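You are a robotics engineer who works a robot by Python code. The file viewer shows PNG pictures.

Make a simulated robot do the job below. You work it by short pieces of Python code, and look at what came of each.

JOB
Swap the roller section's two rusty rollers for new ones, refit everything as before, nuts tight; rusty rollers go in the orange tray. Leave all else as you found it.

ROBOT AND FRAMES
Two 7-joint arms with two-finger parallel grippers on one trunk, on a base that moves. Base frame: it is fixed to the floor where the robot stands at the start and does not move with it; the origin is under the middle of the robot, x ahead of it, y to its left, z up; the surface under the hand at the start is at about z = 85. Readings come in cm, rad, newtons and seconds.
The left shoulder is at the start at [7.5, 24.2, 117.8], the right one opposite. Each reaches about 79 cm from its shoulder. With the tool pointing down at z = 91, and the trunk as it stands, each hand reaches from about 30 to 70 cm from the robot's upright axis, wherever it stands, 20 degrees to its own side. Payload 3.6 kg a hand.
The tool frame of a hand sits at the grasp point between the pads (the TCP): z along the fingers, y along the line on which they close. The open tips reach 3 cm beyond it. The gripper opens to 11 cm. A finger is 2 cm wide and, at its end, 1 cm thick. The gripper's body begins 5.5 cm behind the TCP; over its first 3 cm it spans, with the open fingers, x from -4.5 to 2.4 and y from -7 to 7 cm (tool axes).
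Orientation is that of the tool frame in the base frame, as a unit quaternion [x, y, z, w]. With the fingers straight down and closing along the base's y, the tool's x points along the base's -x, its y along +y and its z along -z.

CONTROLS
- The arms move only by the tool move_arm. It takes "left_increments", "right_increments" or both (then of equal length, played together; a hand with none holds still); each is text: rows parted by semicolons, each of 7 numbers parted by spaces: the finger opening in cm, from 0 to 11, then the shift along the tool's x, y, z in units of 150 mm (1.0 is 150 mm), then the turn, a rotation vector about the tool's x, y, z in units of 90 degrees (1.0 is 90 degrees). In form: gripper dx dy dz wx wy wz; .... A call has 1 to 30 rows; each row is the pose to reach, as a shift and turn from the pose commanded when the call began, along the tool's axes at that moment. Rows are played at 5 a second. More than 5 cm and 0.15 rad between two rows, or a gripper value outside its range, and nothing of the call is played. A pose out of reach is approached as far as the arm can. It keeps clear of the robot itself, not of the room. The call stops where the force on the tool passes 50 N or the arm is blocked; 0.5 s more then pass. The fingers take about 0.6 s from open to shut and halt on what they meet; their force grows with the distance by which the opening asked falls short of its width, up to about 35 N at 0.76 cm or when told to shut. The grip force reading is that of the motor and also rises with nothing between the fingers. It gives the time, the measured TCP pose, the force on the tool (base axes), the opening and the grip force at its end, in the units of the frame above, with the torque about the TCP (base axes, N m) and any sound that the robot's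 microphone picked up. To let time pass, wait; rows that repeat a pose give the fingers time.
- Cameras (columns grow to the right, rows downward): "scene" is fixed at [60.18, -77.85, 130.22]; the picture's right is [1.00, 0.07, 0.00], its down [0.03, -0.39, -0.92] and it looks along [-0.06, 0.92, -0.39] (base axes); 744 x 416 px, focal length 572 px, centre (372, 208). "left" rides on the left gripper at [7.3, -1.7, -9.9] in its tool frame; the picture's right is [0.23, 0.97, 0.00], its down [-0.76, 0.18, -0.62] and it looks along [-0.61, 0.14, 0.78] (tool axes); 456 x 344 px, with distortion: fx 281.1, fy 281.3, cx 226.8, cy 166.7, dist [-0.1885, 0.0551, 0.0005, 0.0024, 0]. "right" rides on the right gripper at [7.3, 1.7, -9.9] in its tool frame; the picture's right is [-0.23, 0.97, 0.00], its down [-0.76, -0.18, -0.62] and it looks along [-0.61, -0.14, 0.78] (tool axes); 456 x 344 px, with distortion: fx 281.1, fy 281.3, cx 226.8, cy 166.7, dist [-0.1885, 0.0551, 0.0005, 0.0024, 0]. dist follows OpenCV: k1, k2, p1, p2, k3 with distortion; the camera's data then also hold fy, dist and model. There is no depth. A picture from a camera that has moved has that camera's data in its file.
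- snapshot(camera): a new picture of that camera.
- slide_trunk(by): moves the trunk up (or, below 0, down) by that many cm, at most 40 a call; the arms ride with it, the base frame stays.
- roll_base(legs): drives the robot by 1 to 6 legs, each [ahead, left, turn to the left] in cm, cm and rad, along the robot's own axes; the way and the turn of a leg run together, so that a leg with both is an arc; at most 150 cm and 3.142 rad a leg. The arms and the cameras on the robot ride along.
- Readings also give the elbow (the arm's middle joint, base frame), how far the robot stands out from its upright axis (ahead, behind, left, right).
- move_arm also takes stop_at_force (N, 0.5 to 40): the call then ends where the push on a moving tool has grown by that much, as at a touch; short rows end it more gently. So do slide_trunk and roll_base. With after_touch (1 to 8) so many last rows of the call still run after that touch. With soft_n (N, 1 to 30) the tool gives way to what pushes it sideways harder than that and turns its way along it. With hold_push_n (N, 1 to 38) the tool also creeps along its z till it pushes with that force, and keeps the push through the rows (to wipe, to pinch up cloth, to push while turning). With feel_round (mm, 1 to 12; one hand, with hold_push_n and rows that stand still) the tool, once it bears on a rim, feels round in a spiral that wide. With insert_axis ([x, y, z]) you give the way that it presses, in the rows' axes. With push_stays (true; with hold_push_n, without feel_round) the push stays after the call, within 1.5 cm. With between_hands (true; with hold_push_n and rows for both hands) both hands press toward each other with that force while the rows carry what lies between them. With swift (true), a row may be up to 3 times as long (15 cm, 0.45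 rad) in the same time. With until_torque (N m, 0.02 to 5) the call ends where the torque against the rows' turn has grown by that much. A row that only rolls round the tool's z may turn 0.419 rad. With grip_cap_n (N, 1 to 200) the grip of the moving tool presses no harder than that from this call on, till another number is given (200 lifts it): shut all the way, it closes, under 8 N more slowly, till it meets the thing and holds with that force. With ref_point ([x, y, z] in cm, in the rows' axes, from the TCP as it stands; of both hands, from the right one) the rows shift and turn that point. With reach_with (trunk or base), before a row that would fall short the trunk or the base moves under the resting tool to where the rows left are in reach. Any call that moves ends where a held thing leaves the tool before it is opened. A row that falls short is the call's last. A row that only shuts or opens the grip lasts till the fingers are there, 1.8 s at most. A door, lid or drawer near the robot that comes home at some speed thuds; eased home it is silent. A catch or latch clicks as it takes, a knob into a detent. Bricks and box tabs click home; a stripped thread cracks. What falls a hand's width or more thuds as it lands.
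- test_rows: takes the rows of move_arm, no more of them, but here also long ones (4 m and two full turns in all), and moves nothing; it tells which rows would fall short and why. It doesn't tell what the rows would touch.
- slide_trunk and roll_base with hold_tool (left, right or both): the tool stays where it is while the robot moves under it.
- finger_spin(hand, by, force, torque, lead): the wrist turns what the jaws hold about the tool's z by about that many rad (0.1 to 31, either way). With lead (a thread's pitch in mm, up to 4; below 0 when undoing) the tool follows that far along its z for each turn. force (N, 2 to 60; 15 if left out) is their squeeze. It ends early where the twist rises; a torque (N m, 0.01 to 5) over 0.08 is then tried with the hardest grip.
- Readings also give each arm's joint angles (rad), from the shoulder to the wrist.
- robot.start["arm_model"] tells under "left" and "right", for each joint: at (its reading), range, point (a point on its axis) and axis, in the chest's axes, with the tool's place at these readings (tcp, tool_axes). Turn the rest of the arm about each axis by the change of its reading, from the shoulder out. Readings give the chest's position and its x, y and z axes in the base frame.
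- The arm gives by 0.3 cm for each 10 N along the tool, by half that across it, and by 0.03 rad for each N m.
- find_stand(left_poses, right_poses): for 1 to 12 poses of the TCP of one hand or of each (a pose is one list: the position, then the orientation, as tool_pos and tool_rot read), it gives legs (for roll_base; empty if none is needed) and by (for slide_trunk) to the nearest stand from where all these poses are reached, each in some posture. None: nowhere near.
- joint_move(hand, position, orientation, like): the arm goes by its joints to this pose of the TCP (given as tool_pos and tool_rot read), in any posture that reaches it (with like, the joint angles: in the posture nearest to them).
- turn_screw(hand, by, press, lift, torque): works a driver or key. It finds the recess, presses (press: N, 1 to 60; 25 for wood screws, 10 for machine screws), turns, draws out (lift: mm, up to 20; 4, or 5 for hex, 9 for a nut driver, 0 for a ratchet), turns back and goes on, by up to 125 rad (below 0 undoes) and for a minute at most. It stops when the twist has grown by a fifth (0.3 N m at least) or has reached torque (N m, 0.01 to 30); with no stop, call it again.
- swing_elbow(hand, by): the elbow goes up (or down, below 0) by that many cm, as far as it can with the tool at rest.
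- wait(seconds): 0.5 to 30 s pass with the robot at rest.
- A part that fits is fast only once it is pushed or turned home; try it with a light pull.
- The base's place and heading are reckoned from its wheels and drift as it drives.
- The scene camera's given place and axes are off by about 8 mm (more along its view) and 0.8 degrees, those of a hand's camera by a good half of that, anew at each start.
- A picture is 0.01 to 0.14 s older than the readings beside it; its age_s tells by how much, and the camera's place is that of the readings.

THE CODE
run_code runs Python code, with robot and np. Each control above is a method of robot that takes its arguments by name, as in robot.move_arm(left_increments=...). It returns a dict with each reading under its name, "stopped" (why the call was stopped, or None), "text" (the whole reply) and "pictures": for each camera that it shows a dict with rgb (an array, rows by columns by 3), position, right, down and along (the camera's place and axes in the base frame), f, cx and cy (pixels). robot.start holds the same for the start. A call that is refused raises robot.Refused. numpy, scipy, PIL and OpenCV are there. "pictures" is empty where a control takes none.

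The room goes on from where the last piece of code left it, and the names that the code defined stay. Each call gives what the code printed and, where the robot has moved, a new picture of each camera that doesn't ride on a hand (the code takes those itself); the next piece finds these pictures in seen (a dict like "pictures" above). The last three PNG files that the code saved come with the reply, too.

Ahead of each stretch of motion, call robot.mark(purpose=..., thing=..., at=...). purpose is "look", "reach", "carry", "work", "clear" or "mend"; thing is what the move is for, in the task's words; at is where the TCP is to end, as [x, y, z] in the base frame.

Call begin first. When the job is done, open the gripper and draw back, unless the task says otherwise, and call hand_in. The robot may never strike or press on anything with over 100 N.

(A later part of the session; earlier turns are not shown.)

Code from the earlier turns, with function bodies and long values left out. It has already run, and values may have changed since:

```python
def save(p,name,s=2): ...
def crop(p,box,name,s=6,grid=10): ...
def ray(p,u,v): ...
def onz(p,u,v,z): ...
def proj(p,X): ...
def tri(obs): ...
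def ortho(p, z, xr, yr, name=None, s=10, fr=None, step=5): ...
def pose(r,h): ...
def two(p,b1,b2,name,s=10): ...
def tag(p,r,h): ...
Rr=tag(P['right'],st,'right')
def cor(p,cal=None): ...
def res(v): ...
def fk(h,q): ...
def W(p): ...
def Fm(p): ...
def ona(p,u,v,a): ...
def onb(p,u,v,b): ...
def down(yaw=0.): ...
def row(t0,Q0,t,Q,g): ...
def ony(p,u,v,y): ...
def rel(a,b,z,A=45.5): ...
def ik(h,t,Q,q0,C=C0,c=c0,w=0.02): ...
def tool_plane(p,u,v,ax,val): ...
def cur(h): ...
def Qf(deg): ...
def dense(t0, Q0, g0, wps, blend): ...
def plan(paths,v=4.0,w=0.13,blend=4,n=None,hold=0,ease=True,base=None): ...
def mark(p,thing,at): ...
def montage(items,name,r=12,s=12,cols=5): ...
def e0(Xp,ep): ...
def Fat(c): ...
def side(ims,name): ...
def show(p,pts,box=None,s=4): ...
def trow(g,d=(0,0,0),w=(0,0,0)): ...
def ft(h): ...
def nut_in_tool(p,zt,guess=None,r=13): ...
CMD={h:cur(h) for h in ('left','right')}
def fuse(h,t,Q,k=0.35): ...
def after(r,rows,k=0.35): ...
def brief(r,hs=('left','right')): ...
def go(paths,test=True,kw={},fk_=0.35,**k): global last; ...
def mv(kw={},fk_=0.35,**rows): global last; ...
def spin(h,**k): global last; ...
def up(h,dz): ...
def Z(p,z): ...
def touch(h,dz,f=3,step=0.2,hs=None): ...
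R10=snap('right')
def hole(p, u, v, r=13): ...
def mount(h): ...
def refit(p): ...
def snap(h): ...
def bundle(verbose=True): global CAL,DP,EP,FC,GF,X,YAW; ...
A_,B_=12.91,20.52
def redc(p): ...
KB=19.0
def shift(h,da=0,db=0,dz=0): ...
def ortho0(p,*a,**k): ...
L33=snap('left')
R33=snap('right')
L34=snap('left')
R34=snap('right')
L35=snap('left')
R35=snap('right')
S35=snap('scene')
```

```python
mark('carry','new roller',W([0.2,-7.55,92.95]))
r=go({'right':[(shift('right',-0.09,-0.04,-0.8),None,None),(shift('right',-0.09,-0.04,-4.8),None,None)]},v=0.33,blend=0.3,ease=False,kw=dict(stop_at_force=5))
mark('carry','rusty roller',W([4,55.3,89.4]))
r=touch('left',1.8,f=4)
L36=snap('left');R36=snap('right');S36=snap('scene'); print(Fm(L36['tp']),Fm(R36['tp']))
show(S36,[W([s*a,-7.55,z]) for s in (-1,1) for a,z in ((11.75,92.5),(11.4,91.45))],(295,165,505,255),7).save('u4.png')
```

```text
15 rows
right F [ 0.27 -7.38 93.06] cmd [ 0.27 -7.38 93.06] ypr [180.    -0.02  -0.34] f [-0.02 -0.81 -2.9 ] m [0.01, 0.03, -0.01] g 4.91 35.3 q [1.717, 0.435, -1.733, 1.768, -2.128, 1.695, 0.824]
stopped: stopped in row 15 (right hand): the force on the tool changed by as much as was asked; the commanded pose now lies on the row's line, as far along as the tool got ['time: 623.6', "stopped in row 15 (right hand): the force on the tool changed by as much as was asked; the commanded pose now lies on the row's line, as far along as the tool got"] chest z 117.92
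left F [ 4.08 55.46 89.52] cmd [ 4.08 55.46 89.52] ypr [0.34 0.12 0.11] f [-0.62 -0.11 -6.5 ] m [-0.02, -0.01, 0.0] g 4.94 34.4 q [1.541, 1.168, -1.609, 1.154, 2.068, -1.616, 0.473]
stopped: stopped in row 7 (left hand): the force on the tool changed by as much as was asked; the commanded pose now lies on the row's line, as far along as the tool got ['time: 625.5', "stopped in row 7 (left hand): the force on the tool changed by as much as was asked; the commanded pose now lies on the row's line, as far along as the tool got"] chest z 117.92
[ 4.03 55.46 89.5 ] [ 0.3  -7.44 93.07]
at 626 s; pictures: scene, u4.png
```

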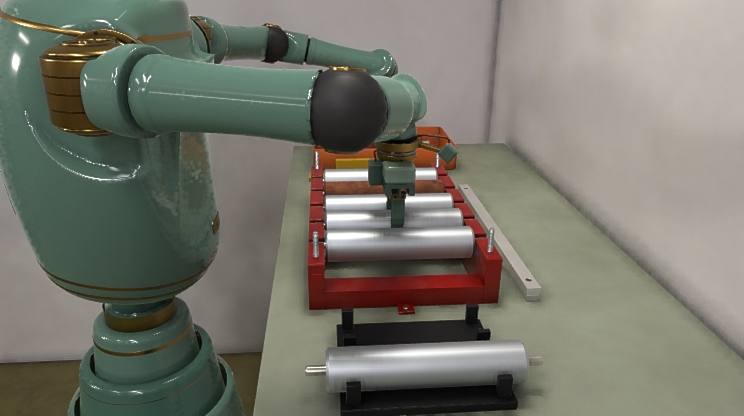

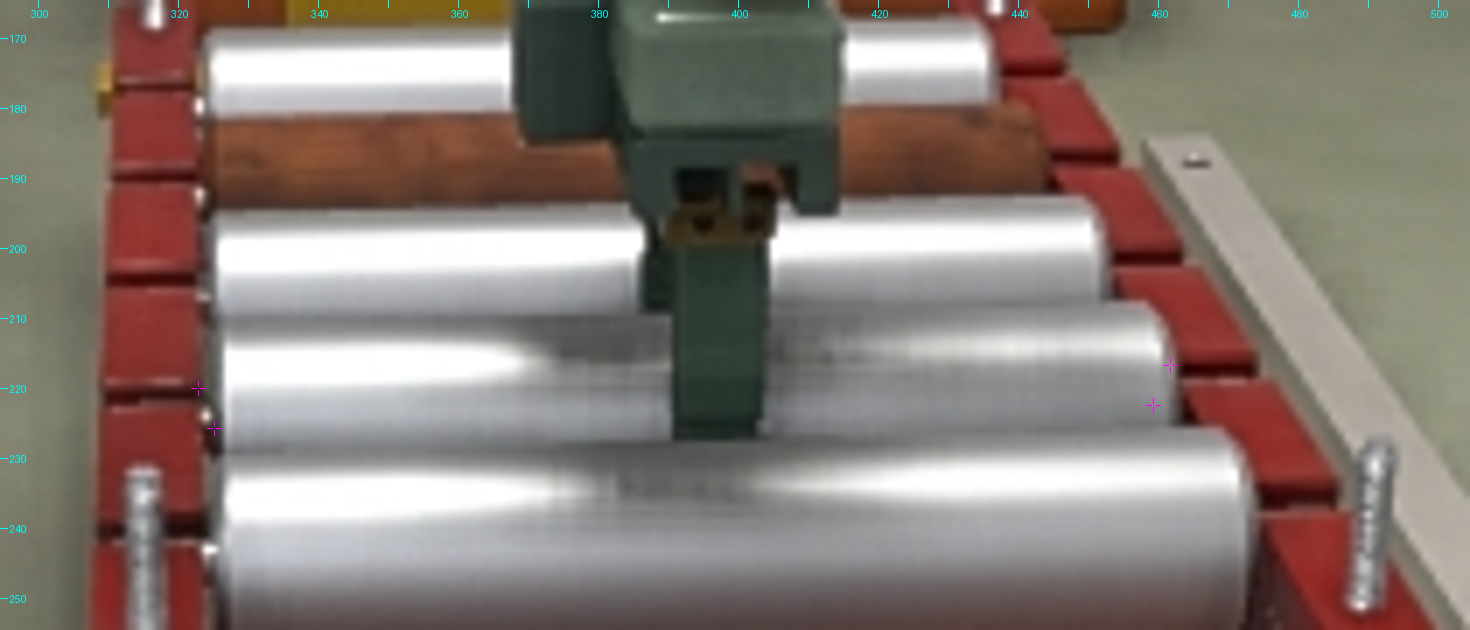

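```python
mark('clear','rollers',CMD['left'][0])
d=(0,0,0.13)
r=mv(left=[trow(0,d),trow(6.2,d),trow(6.2,d)],right=[trow(0,d),trow(6.1,d),trow(6.1,d)])
L37=snap('left');R37=snap('right')
mark('reach','second rusty roller and new roller',W([0,7.5,92.9]))
r=go({'left':[(up('left',13),None,None),(W([0,7.5,103]),Qf(-0.15),6.1),(W([0,7.5,98.5]),None,None)],
      'right':[(up('right',9.5),None,None),(W([-0.3,-41.45,102.5]),Qf(-180.1),6.4),(W([-0.3,-41.45,96]),None,None)]},v=3.9,blend=4)
L38=snap('left');R38=snap('right');S38=snap('scene'); print(Fm(L38['tp']),Fm(R38['tp']))
side([ortho0(L38,91.45,(-8,16),(-10,18),None,30,step=1),ortho0(R38,88.65,(-16,8),(-50,-33),None,30,step=1)],'u2.png')
side([show(L37,[],None,2),show(R37,[],None,2)],'u3.png')
show(S38,[],(295,115,505,255),7).save('u4.png')
```

```text
left F [ 4.09 55.53 89.27] cmd [ 4.08 55.49 89.35] ypr [ 0.34  0.11 -0.01] f [-0.55 -0.32  0.2 ] m [0.0, 0.03, 0.0] g 6.25 0.0 q [1.536, 1.162, -1.607, 1.143, 2.07, -1.613, 0.466]
right F [ 0.34 -7.32 92.93] cmd [ 0.29 -7.36 92.93] ypr [180.    -0.02  -0.34] f [-0.76 -0.39  0.7 ] m [-0.03, -0.01, -0.01] g 6.13 0.1 q [1.714, 0.433, -1.735, 1.761, -2.129, 1.691, 0.82]
stopped: None ['time: 627.1'] chest z 117.98
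19 rows
left F [-0.15  7.28 98.48] cmd [-0.05  7.42 98.49] ypr [-0.47  0.12  0.11] f [ 0.2   0.68 -0.6 ] m [0.02, -0.03, 0.0] g 6.16 0.0 q [1.843, 0.421, -1.723, 1.778, 2.194, -1.745, 1.876]
right F [ -0.53 -41.4   95.93] cmd [ -0.38 -41.43  95.98] ypr [179.53  -0.1    0.24] f [-1.16  0.37  0.  ] m [0.05, -0.01, -0.02] g 6.34 0.1 q [1.883, 1.265, -1.85, 1.78, -2.077, 1.721, -0.014]
stopped: None ['time: 631.5'] chest z 118.03
[-0.07  7.34 98.45] [ -0.47 -41.46  95.94]
at 631 s; pictures: scene, u2.png, u3.png, u4.png
```

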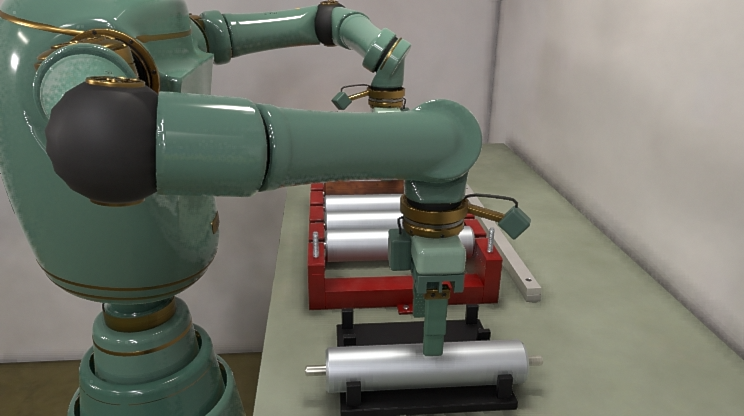

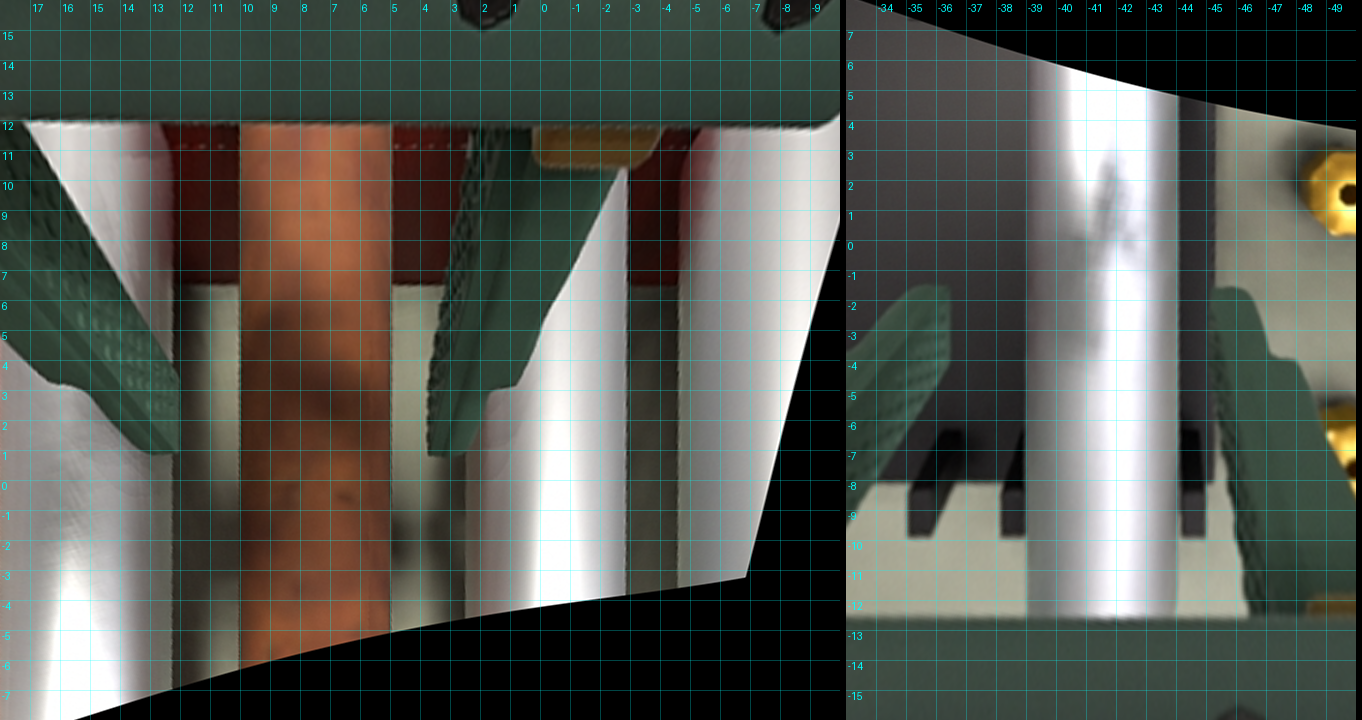

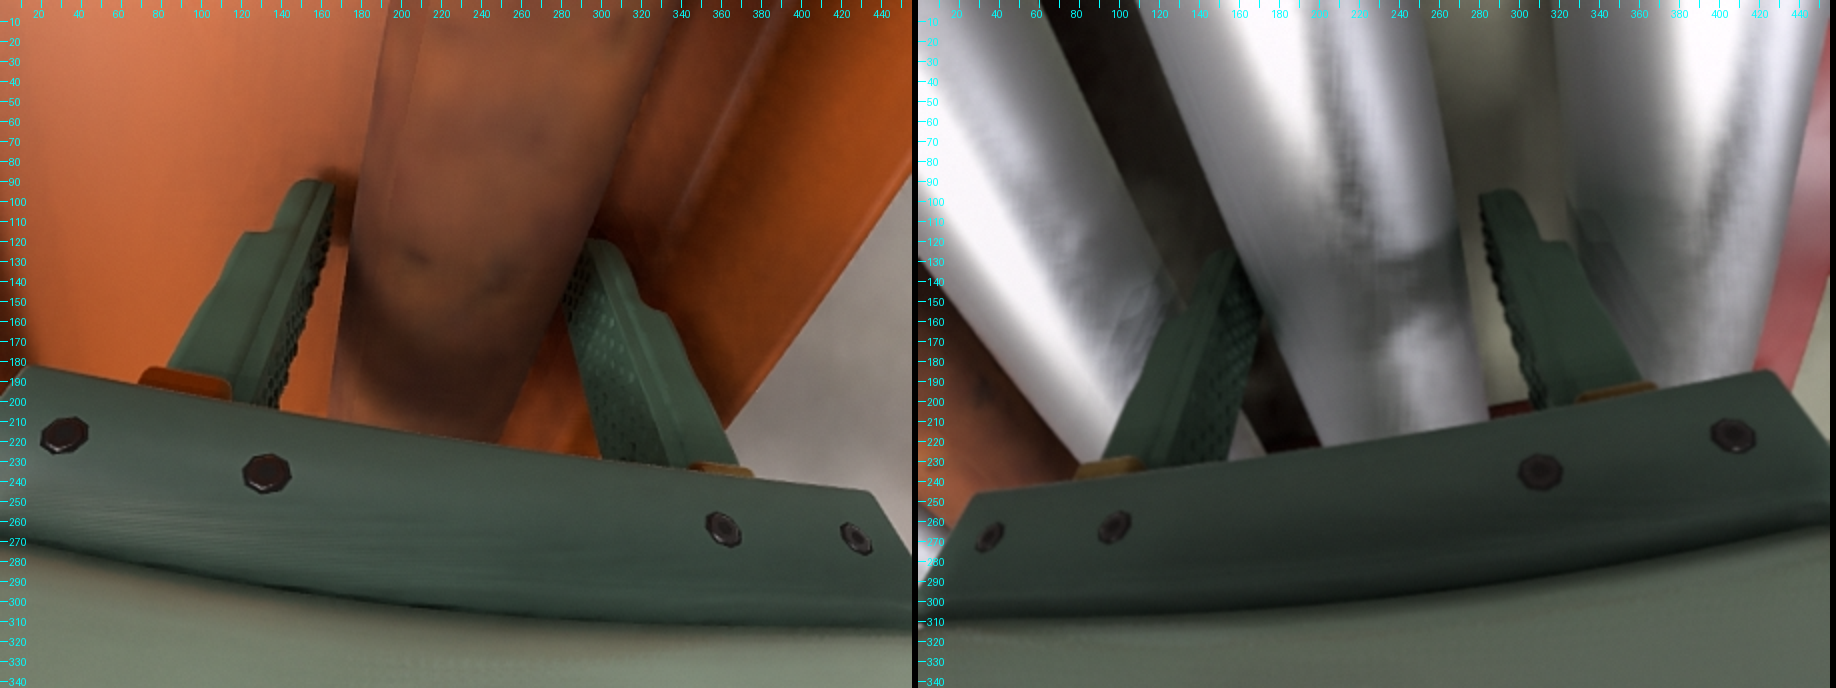

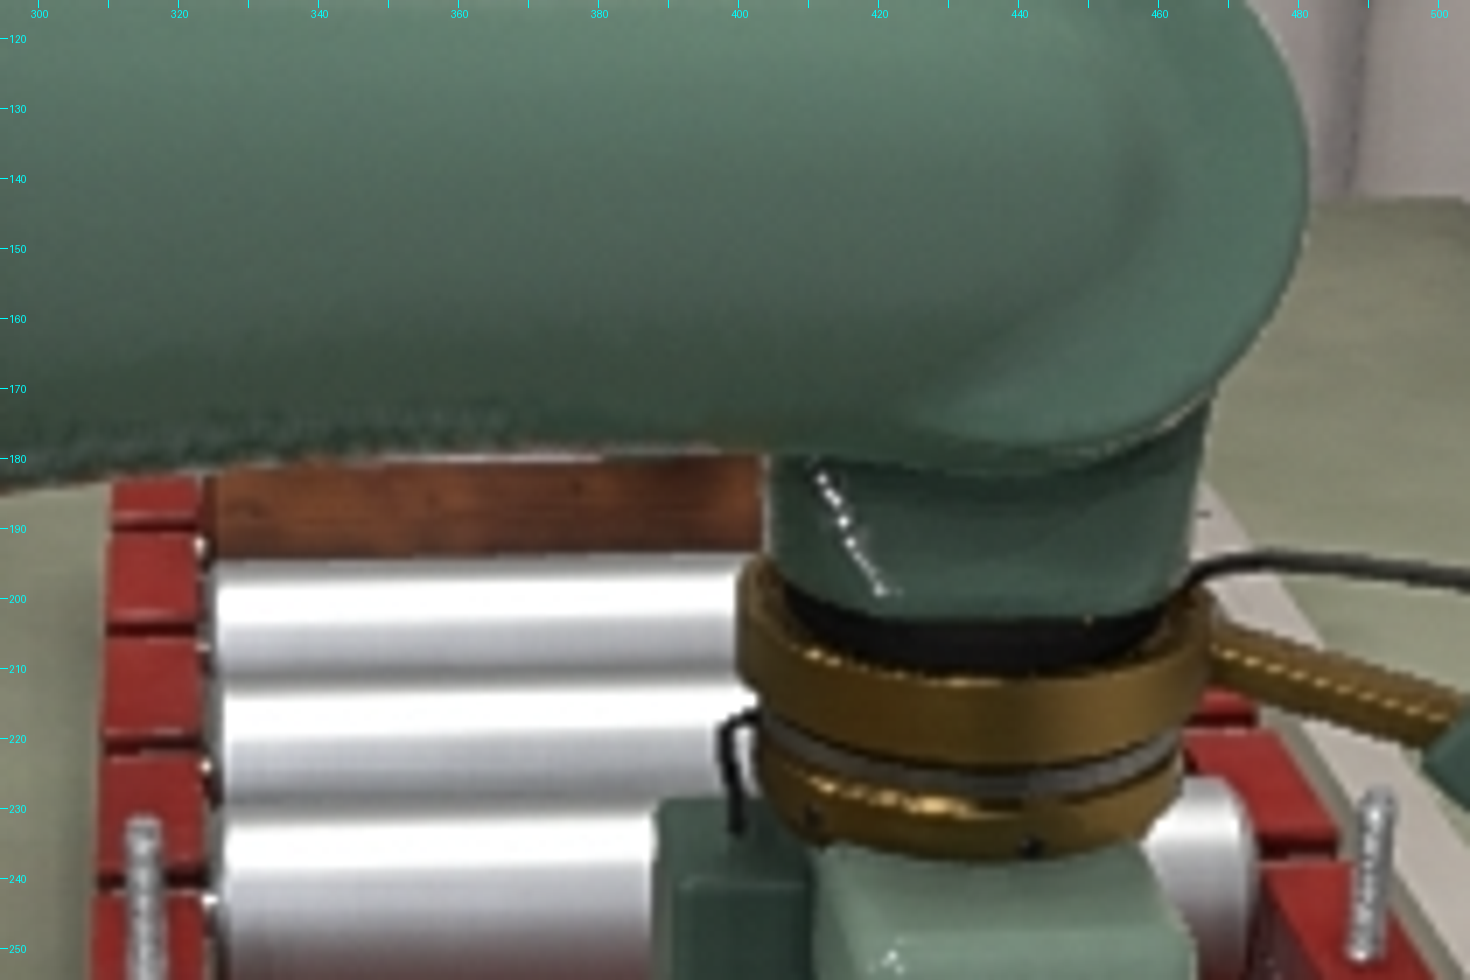

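```python
r=go({'left':[(W([0,7.58,96]),Qf(0),6.1),(W([0,7.58,92.9]),None,None)],'right':[(W([-0.25,-41.55,94]),Qf(-180),6.4),(W([-0.25,-41.55,90.15]),None,None)]},v=1.8)
r=mv(left=[trow(5.2),trow(0),trow(0)],right=[trow(5.2),trow(0),trow(0)])
L39=snap('left');R39=snap('right'); print(Fm(L39['tp']),Fm(R39['tp']))
mark('carry','second rusty roller and new roller',W([4,46.6,89.4]))
r=go({h:[(up(h,3.6),None,None)] for h in CMD},v=0.7,kw=dict(stop_at_force=20))
L40=snap('left');R40=snap('right');S40=snap('scene'); print(Fm(L40['tp']),Fm(R40['tp']))
side([show(L40,[],None,2),show(R40,[],None,2)],'u3.png')
```

```text
6 rows
left F [-0.08  7.63 92.79] cmd [-0.03  7.6  92.86] ypr [-0.    0.11 -0.01] f [ 0.12 -1.23 -0.5 ] m [-0.01, 0.02, 0.02] g 6.16 0.1 q [1.728, 0.419, -1.756, 1.765, 2.04, -1.667, 1.855]
right F [ -0.37 -41.74  90.18] cmd [ -0.29 -41.62  90.16] ypr [-179.89    0.02    0.23] f [-0.76  0.31 -0.6 ] m [-0.01, 0.02, 0.02] g 6.34 0.2 q [1.782, 1.234, -1.913, 1.735, -2.042, 1.524, 0.052]
stopped: None ['time: 633.3'] chest z 117.98
left F [ 0.04  7.61 92.78] cmd [-0.    7.6  92.83] ypr [ 0.11 -0.12 -0.11] f [-1.33 -2.23  0.7 ] m [-0.02, -0.01, -0.01] g 4.95 35.2 q [1.728, 0.419, -1.756, 1.766, 2.035, -1.663, 1.855]
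right F [ -0.4  -41.73  90.21] cmd [ -0.33 -41.66  90.18] ypr [-179.89    0.02    0.23] f [-2.88  1.02  2.  ] m [0.0, -0.06, 0.01] g 4.95 34.7 q [1.782, 1.234, -1.913, 1.733, -2.04, 1.525, 0.051]
stopped: None ['time: 634.5'] chest z 117.99
[-0.06  7.61 92.83] [ -0.35 -41.75  90.15]
8 rows
left F [ 0.02  7.47 96.47] cmd [ 0.01  7.56 96.45] ypr [ 0.11  0.   -0.  ] f [ 0.    0.71 -5.6 ] m [0.03, -0.03, 0.01] g 4.95 34.8 q [1.81, 0.424, -1.742, 1.785, 2.136, -1.709, 1.874]
right F [ -0.31 -41.86  93.65] cmd [ -0.32 -41.73  93.73] ypr [-179.89    0.14    0.33] f [-0.78  0.21 -5.6 ] m [-0.01, 0.0, 0.01] g 4.95 34.9 q [1.857, 1.257, -1.89, 1.761, -2.056, 1.641, 0.002]
stopped: None ['time: 637.2'] chest z 117.87
[-0.03  7.52 96.55] [ -0.27 -41.79  93.63]
at 637 s; pictures: scene, u3.png
```

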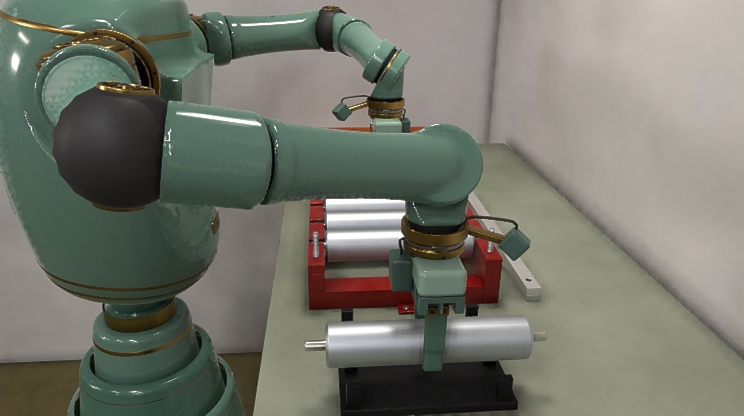

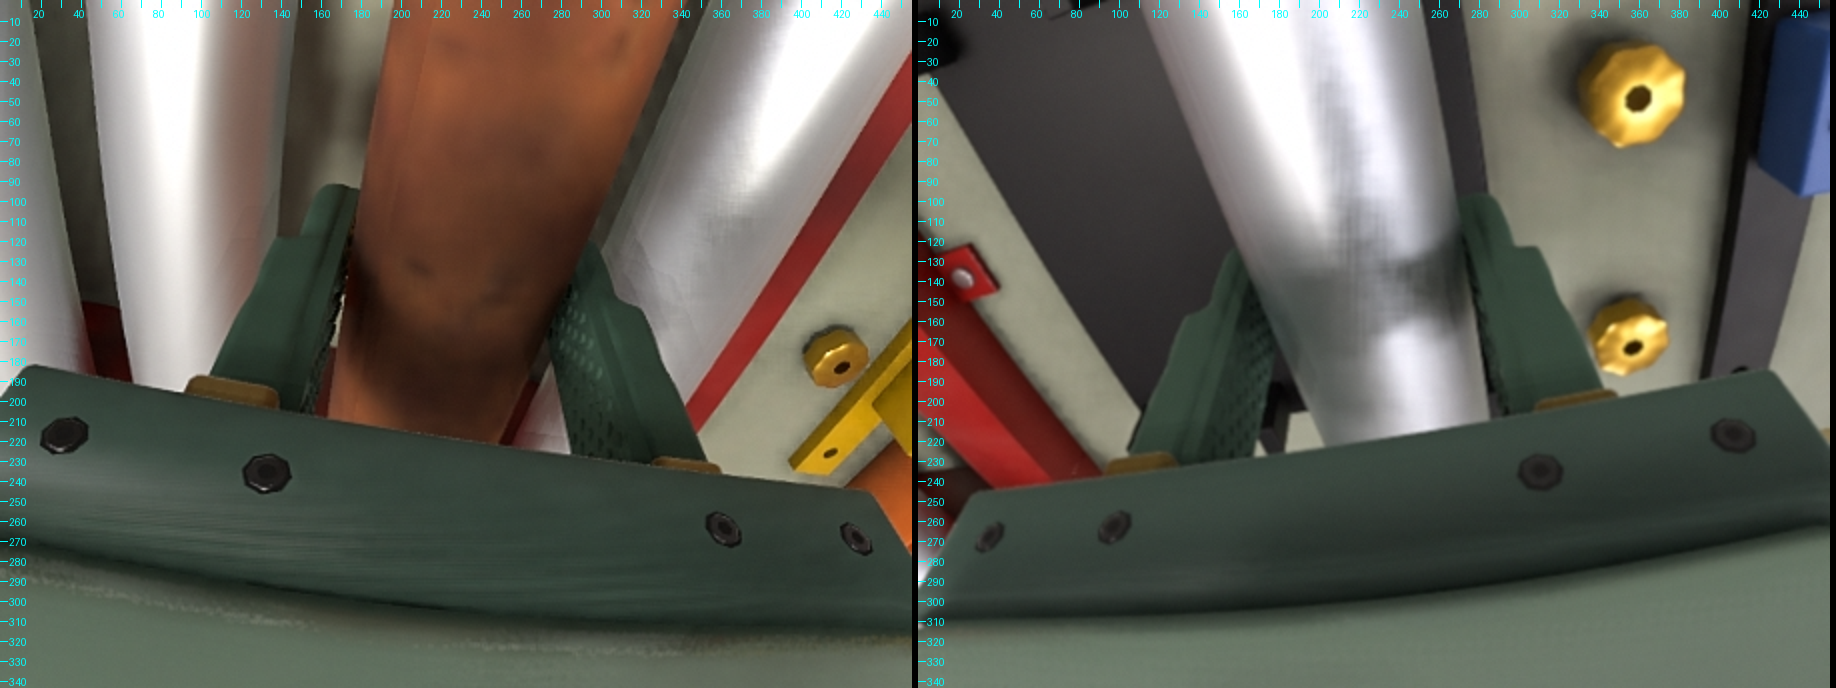

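```python
r=go({'left':[(up('left',5.6),None,None),(W([4,46.7,101.5]),Qf(0),None),(W([4,46.7,95.6]),None,None)],
      'right':[(up('right',8.3),None,None),(W([-0.05,7.5,102]),Qf(-180),None),(W([-0.05,7.5,97.2]),None,None)]},v=2.9,blend=4)
L41=snap('left');R41=snap('right');S41=snap('scene'); print(Fm(L41['tp']),Fm(R41['tp']))
side([show(L41,[],None,2),show(R41,[],None,2)],'u3.png')
show(S41,[W([s*a,7.5,z]) for s in (-1,1) for a,z in ((11.75,92.5),(11.4,95.68),(13.75,95.68))],(295,135,475,215),8).save('u4.png')
side([ortho0(L41,87.8,(-2,20),(38,63),None,30,step=1),ortho0(R41,91.45,(-12,6),(-5,20),None,30,step=1)],'u2.png')
```

```text
23 rows
left F [ 4.12 46.9  95.64] cmd [ 4.04 46.77 95.61] ypr [ 0.23 -0.01 -0.11] f [ 0.04 -0.41 -6.2 ] m [0.01, -0.01, -0.02] g 4.95 34.1 q [1.677, 1.189, -1.597, 1.482, 2.122, -1.806, 0.862]
right F [ 0.14  7.49 97.03] cmd [ 0.01  7.5  97.14] ypr [-179.89    0.12    0.11] f [-0.45 -0.34 -5.1 ] m [0.0, 0.03, 0.03] g 4.95 34.6 q [1.765, -0.019, -1.676, 1.384, -2.063, 1.777, 0.846]
stopped: None ['time: 642.8'] chest z 117.97
[ 4.07 46.91 95.67] [ 0.12  7.49 97.  ]
at 643 s; pictures: scene, u3.png, u4.png, u2.png
```

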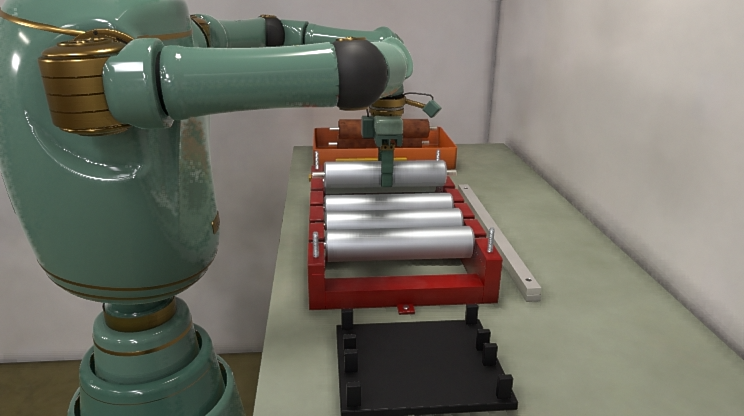

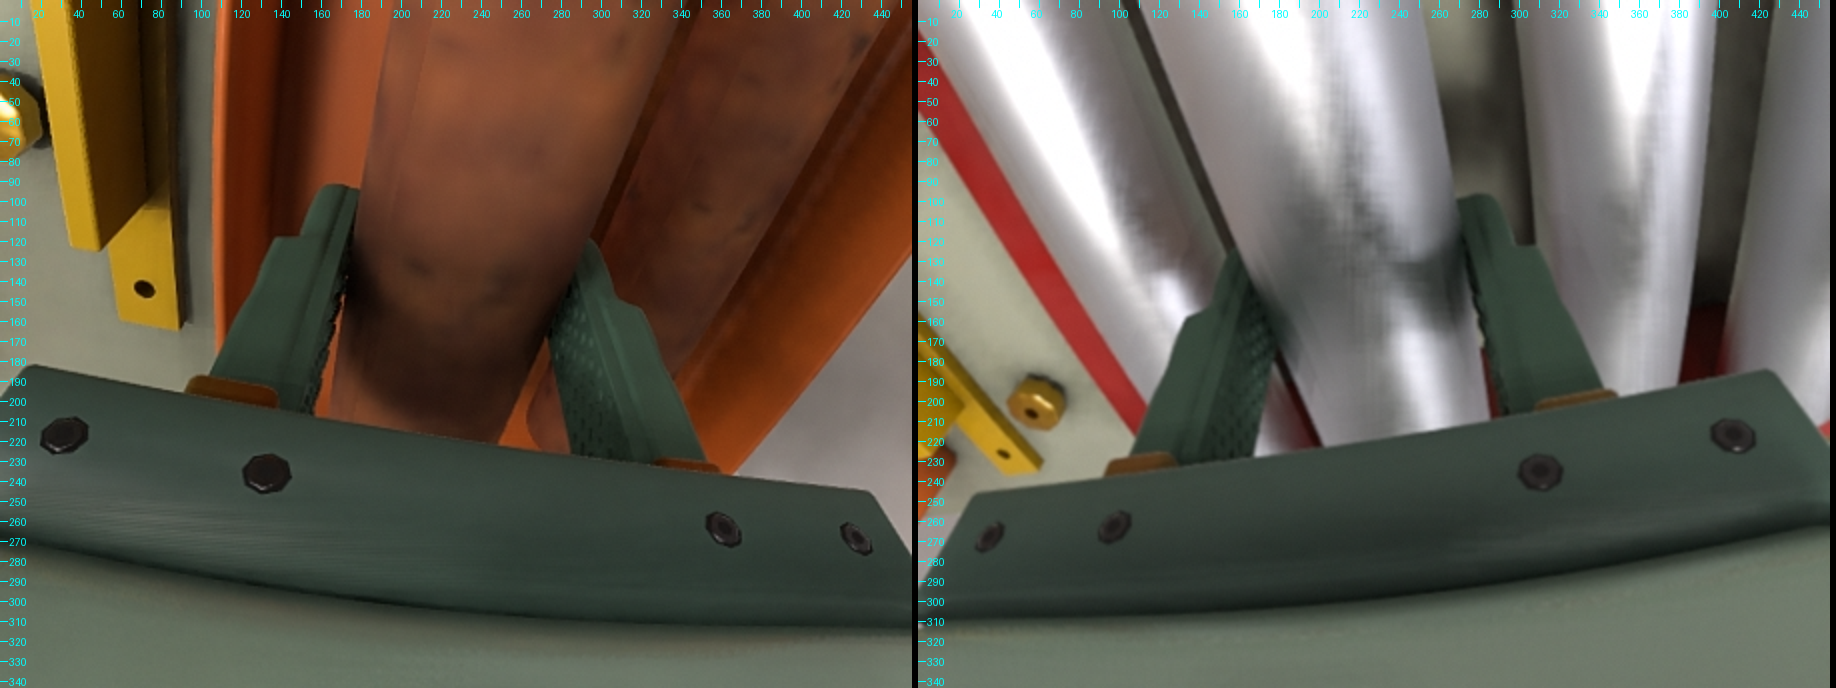

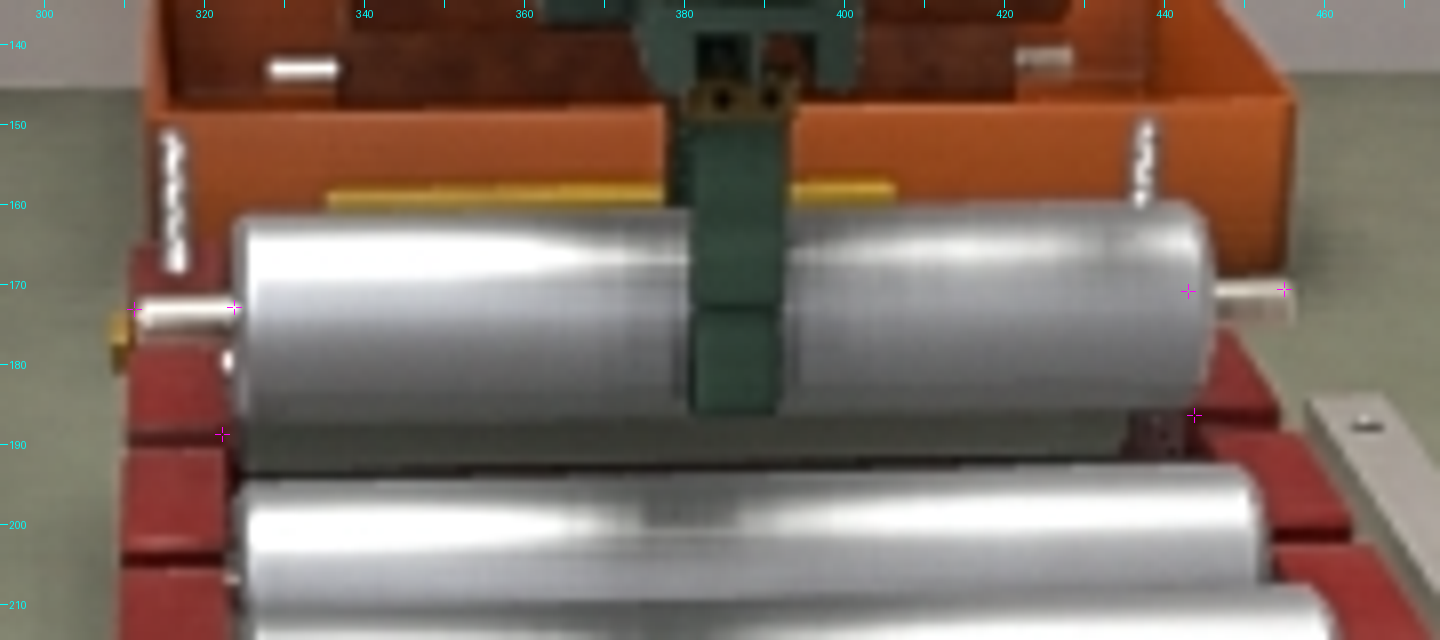

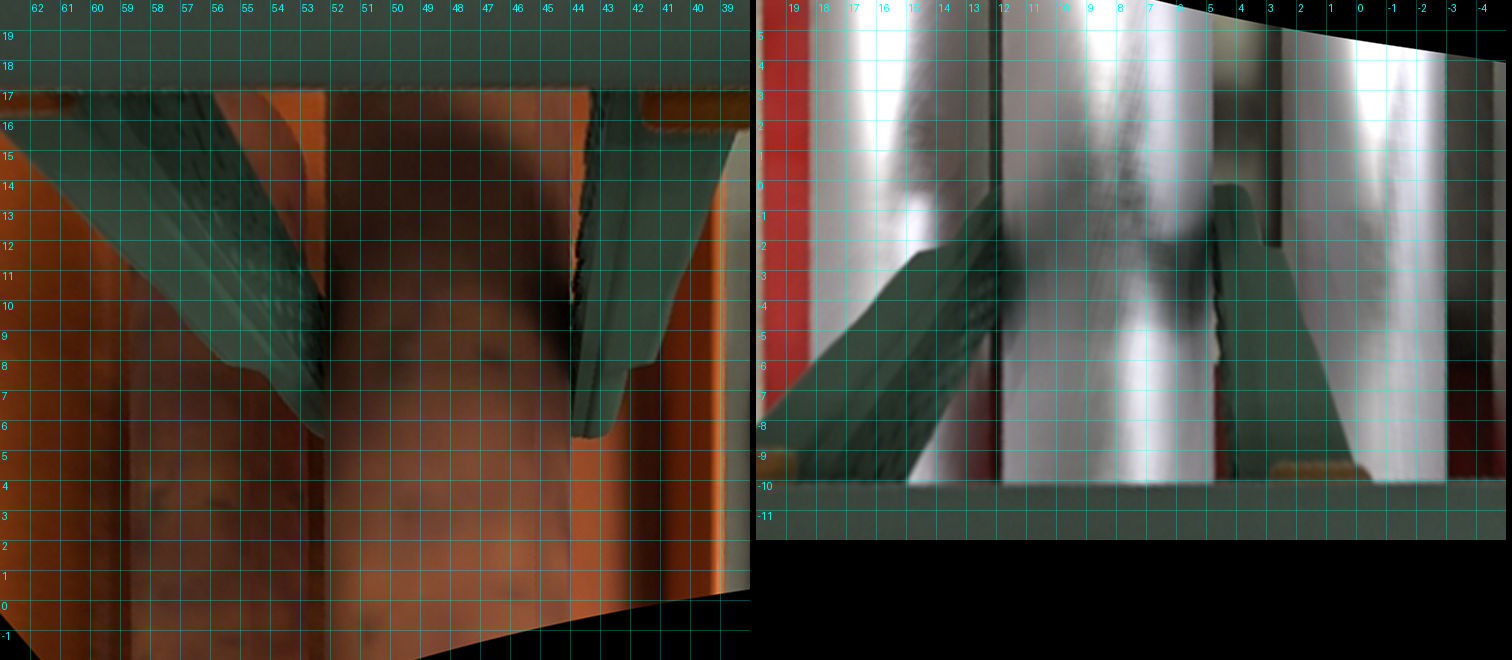

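```python
mark('carry','second new roller',W([-0.05,7.5,92.95]))
r=go({'right':[(shift('right',-0.15,0,-0.8),None,None),(shift('right',-0.15,0,-4.7),None,None)]},v=0.33,blend=0.3,ease=False,kw=dict(stop_at_force=5))
mark('carry','second rusty roller',W([4,46.8,89.3]))
r=go({'left':[(W([4,46.8,89.8]),None,None)]},v=1.6)
r=touch('left',1.2,f=4)
S42=snap('scene')
show(S42,[W([s*a,7.5,z]) for s in (-1,1) for a,z in ((11.75,92.5),)],(295,135,475,215),8).save('u4.png')
```

```text
15 rows
right F [-0.06  7.55 93.1 ] cmd [-0.06  7.55 93.1 ] ypr [-179.89    0.12    0.11] f [ 0.98  0.46 -2.8 ] m [0.0, -0.07, 0.0] g 4.95 34.7 q [1.691, -0.024, -1.71, 1.377, -2.1, 1.712, 0.88]
stopped: stopped in row 15 (right hand): the force on the tool changed by as much as was asked; the commanded pose now lies on the row's line, as far along as the tool got ['time: 646.3', "stopped in row 15 (right hand): the force on the tool changed by as much as was asked; the commanded pose now lies on the row's line, as far along as the tool got"] chest z 117.96
6 rows
left F [ 4.   46.71 89.76] cmd [ 4.   46.77 89.79] ypr [ 0.11  0.   -0.  ] f [-0.01 -0.1  -5.4 ] m [0.01, -0.01, 0.0] g 4.95 34.6 q [1.545, 1.164, -1.6, 1.447, 2.009, -1.63, 0.778]
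stopped: None ['time: 647.8'] chest z 117.97
left F [ 4.05 47.01 89.38] cmd [ 4.05 47.01 89.38] ypr [ 0.23 -0.01 -0.11] f [-0.18  0.13 -6.  ] m [-0.01, 0.0, 0.0] g 4.95 35.5 q [1.532, 1.161, -1.599, 1.436, 2.002, -1.62, 0.77]
stopped: stopped in row 5 (left hand): the force on the tool changed by as much as was asked; the commanded pose now lies on the row's line, as far along as the tool got ['time: 649.3', "stopped in row 5 (left hand): the force on the tool changed by as much as was asked; the commanded pose now lies on the row's line, as far along as the tool got"] chest z 117.97
at 649 s; pictures: scene, u4.png
```

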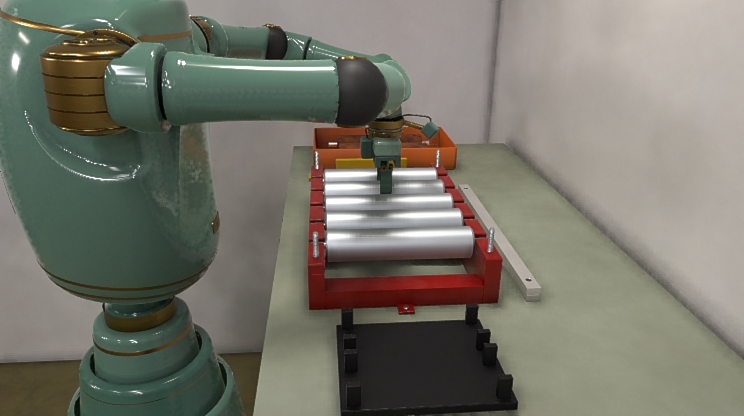

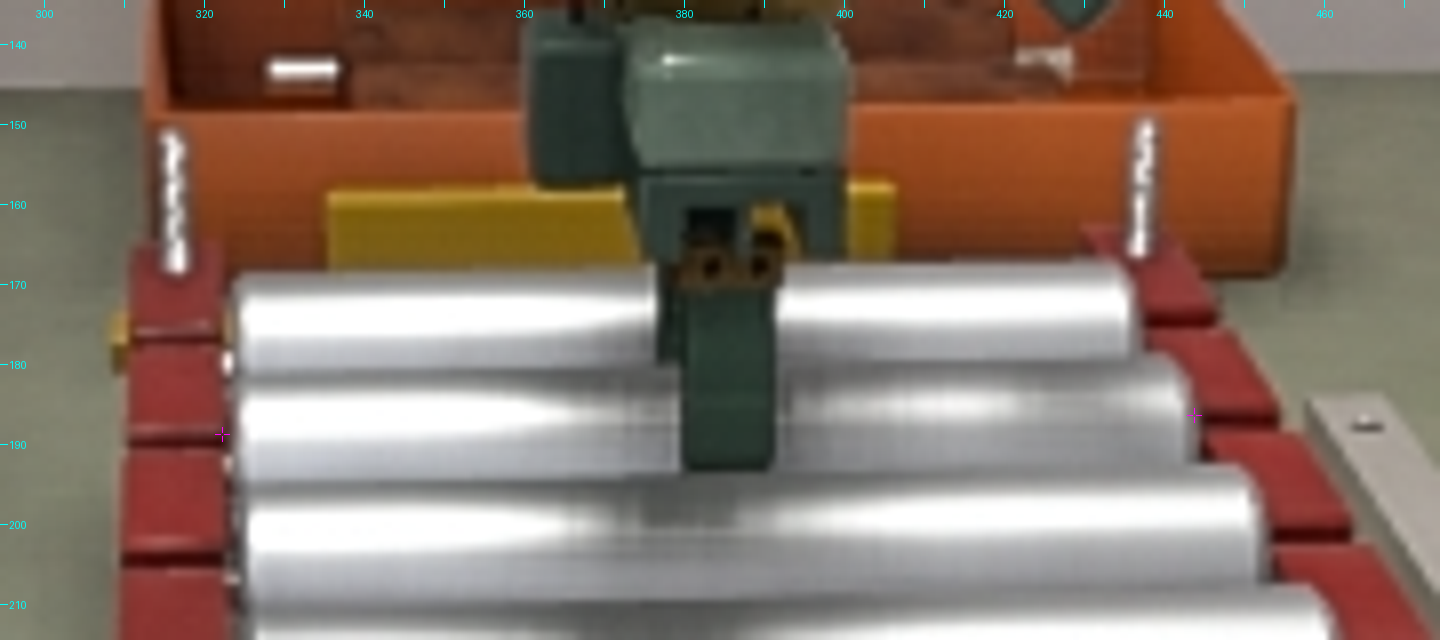

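```python
mark('clear','rollers',CMD['left'][0])
d=(0,0,0.13)
r=mv(left=[trow(0,d),trow(6.1,d),trow(6.1,d)],right=[trow(0,d),trow(6.1,d),trow(6.1,d)])
mark('reach','near keeper bar',W([19.5,19.2,89.5]))
r=go({'left':[(up('left',5),CMD['left'][1],6.1),(up('left',13),None,None),(W([19.5,19.2,102]),Qf(-90),3.6),(W([19.5,19.2,92]),None,None)],
      'right':[(up('right',5.5),CMD['right'][1],6.1),(up('right',10),None,None),(W([19.45,-18.9,102.5]),Qf(-90),3.6),(W([19.45,-18.9,92]),None,None)]},v=3.8,blend=3.5)
L43=snap('left');R43=snap('right');S43=snap('scene'); print(Fm(L43['tp']),Fm(R43['tp']))
side([ortho0(L43,87.4,(15.5,23.5),(16,24),None,80,step=1),ortho0(R43,87.4,(15.5,23.5),(-24,-16),None,80,step=1)],'u2.png')
show(S43,[],(295,115,505,275),6).save('u4.png')
```

```text
left F [ 4.07 46.82 89.22] cmd [ 4.05 46.94 89.24] ypr [ 0.23 -0.01 -0.11] f [ 0.11 -0.62  0.3 ] m [0.01, -0.03, 0.0] g 6.13 0.0 q [1.531, 1.157, -1.599, 1.435, 2.0, -1.616, 0.77]
right F [-0.16  7.41 92.84] cmd [-0.09  7.5  92.92] ypr [-179.89    0.     -0.  ] f [-0.03  0.51  0.  ] m [-0.02, 0.0, -0.01] g 6.14 0.0 q [1.688, -0.023, -1.714, 1.377, -2.101, 1.71, 0.88]
stopped: None ['time: 650.3'] chest z 117.99
19 rows
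left F [19.25 18.93 92.09] cmd [19.41 19.11 92.03] ypr [-89.99  -0.31   0.19] f [ 0.76 -0.31  0.6 ] m [0.02, 0.05, -0.06] g 3.63 0.1 q [1.546, 0.222, -1.37, 0.672, 1.922, -1.857, -0.543]
right F [ 19.55 -19.    91.98] cmd [ 19.48 -18.94  91.99] ypr [-89.99   0.01   0.16] f [0.2  0.68 0.2 ] m [-0.02, 0.02, 0.0] g 3.63 0.2 q [1.703, 0.192, -1.911, 0.606, -1.778, 1.628, -1.674]
stopped: None ['time: 655.2'] chest z 118.22
[19.26 18.96 92.09] [ 19.6  -19.    91.94]
at 655 s; pictures: scene, u2.png, u4.png
```

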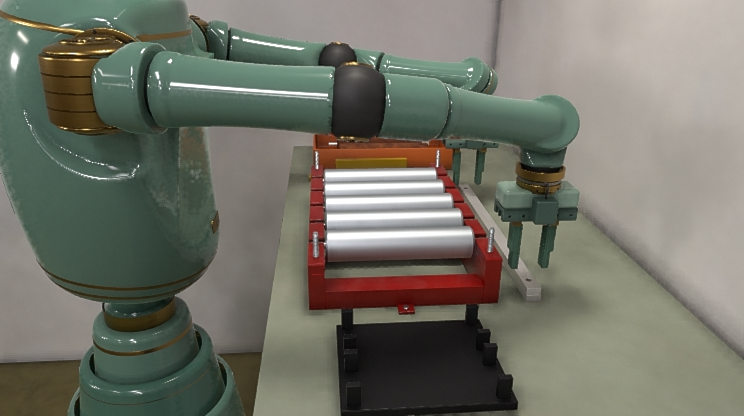

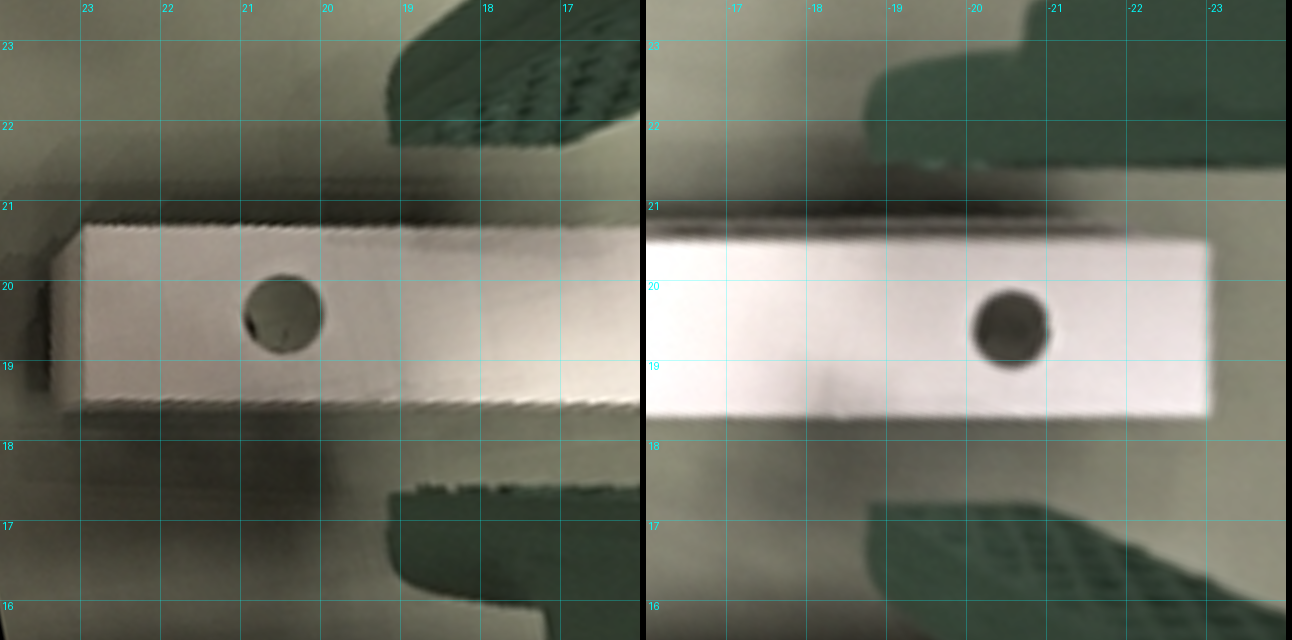

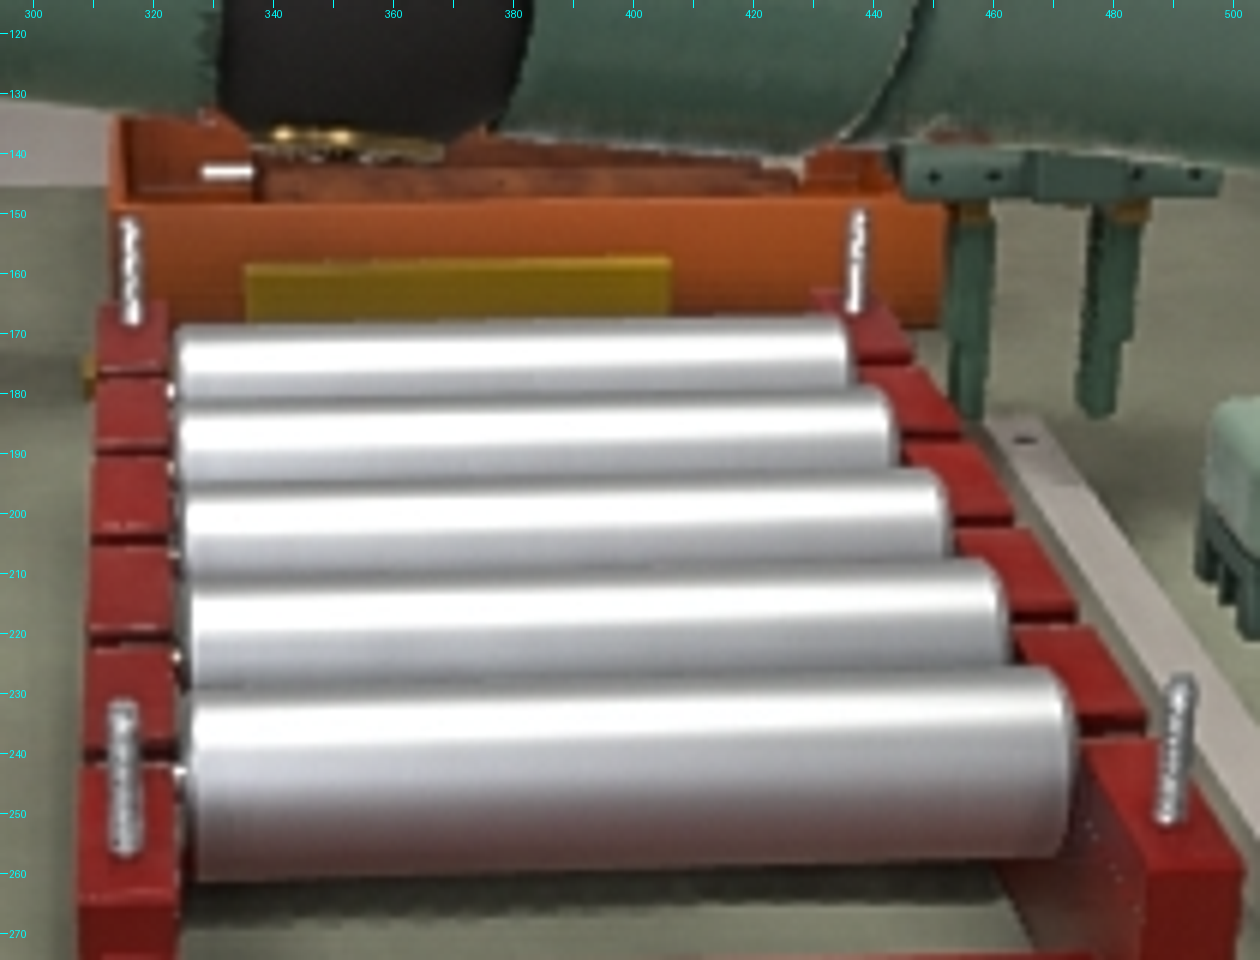

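```python
def sync(h,p):   # take the best estimate of the true pose as the base of the next short move
    CMD[h]=(0.75*p['tp']+0.25*CMD[h][0],CMD[h][1])
sync('left',L43);sync('right',R43)
r=go({'left':[(W([19.57,19.05,89.47]),Qf(-90.2),None)],'right':[(W([19.41,-19.0,89.47]),Qf(-90.2),None)]},v=1.2)
L44=snap('left');R44=snap('right'); print(Fm(L44['tp']),Fm(R44['tp']))
assert min(L44['tp'][2],R44['tp'][2])>89.28 and max(L44['tp'][2],R44['tp'][2])<89.7
r=mv(left=[trow(2.6),trow(0),trow(0)],right=[trow(2.6),trow(0),trow(0)])
L45=snap('left');R45=snap('right'); print(Fm(L45['tp']),Fm(R45['tp']))
mark('carry','near keeper bar',W([-A_,KB,95.75]))
r=go({h:[(up(h,3),None,None)] for h in CMD},v=0.9)
L46=snap('left');R46=snap('right');S46=snap('scene'); print(Fm(L46['tp']),Fm(R46['tp']))
side([show(L45,[],(180,20,280,220),4),show(L46,[],(180,20,280,220),4),show(R45,[],(180,20,280,220),4),show(R46,[],(180,20,280,220),4)],'k5.png')
```

```text
5 rows
left F [19.7  19.13 89.37] cmd [19.62 19.08 89.44] ypr [-90.4    0.17   0.15] f [-0.48 -0.54 -0.7 ] m [-0.02, -0.02, 0.02] g 3.63 0.1 q [1.513, 0.161, -1.363, 0.534, 1.868, -1.784, -0.658]
right F [ 19.28 -18.98  89.32] cmd [ 19.36 -18.99  89.42] ypr [-89.99   0.09   0.07] f [-0.37  0.26 -0.9 ] m [0.01, -0.03, 0.03] g 3.63 0.1 q [1.658, 0.187, -1.906, 0.59, -1.78, 1.581, -1.658]
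stopped: None ['time: 656.8'] chest z 118.22
[19.63 19.15 89.37] [ 19.34 -19.05  89.31]
left F [19.7  19.15 89.39] cmd [19.65 19.1  89.42] ypr [-90.4    0.26   0.23] f [-2.38 -0.36  1.7 ] m [0.01, 0.04, -0.08] g 2.18 34.7 q [1.515, 0.155, -1.361, 0.524, 1.869, -1.785, -0.667]
right F [ 19.3  -18.97  89.36] cmd [ 19.34 -18.98  89.4 ] ypr [-90.56   0.17   0.15] f [-0.11 -0.79 -0.3 ] m [0.06, -0.07, -0.07] g 2.15 35.2 q [1.656, 0.182, -1.906, 0.579, -1.778, 1.585, -1.655]
stopped: None ['time: 657.7'] chest z 118.22
[19.66 19.17 89.42] [ 19.32 -19.    89.39]
6 rows
left F [19.61 19.09 92.39] cmd [19.64 19.1  92.41] ypr [-90.31   0.17   0.15] f [-0.39  2.18 -1.2 ] m [-0.03, 0.05, 0.01] g 2.15 34.9 q [1.55, 0.194, -1.342, 0.611, 1.909, -1.871, -0.578]
right F [ 19.39 -18.97  92.36] cmd [ 19.36 -18.98  92.38] ypr [-90.4    0.16  -0.01] f [ 1.11 -3.5  -1.9 ] m [0.0, -0.05, -0.17] g 2.15 34.8 q [1.721, 0.211, -1.915, 0.646, -1.782, 1.634, -1.648]
stopped: None ['time: 659.4'] chest z 118.22
[19.58 19.08 92.38] [ 19.45 -19.02  92.45]
at 659 s; pictures: scene, k5.png
```

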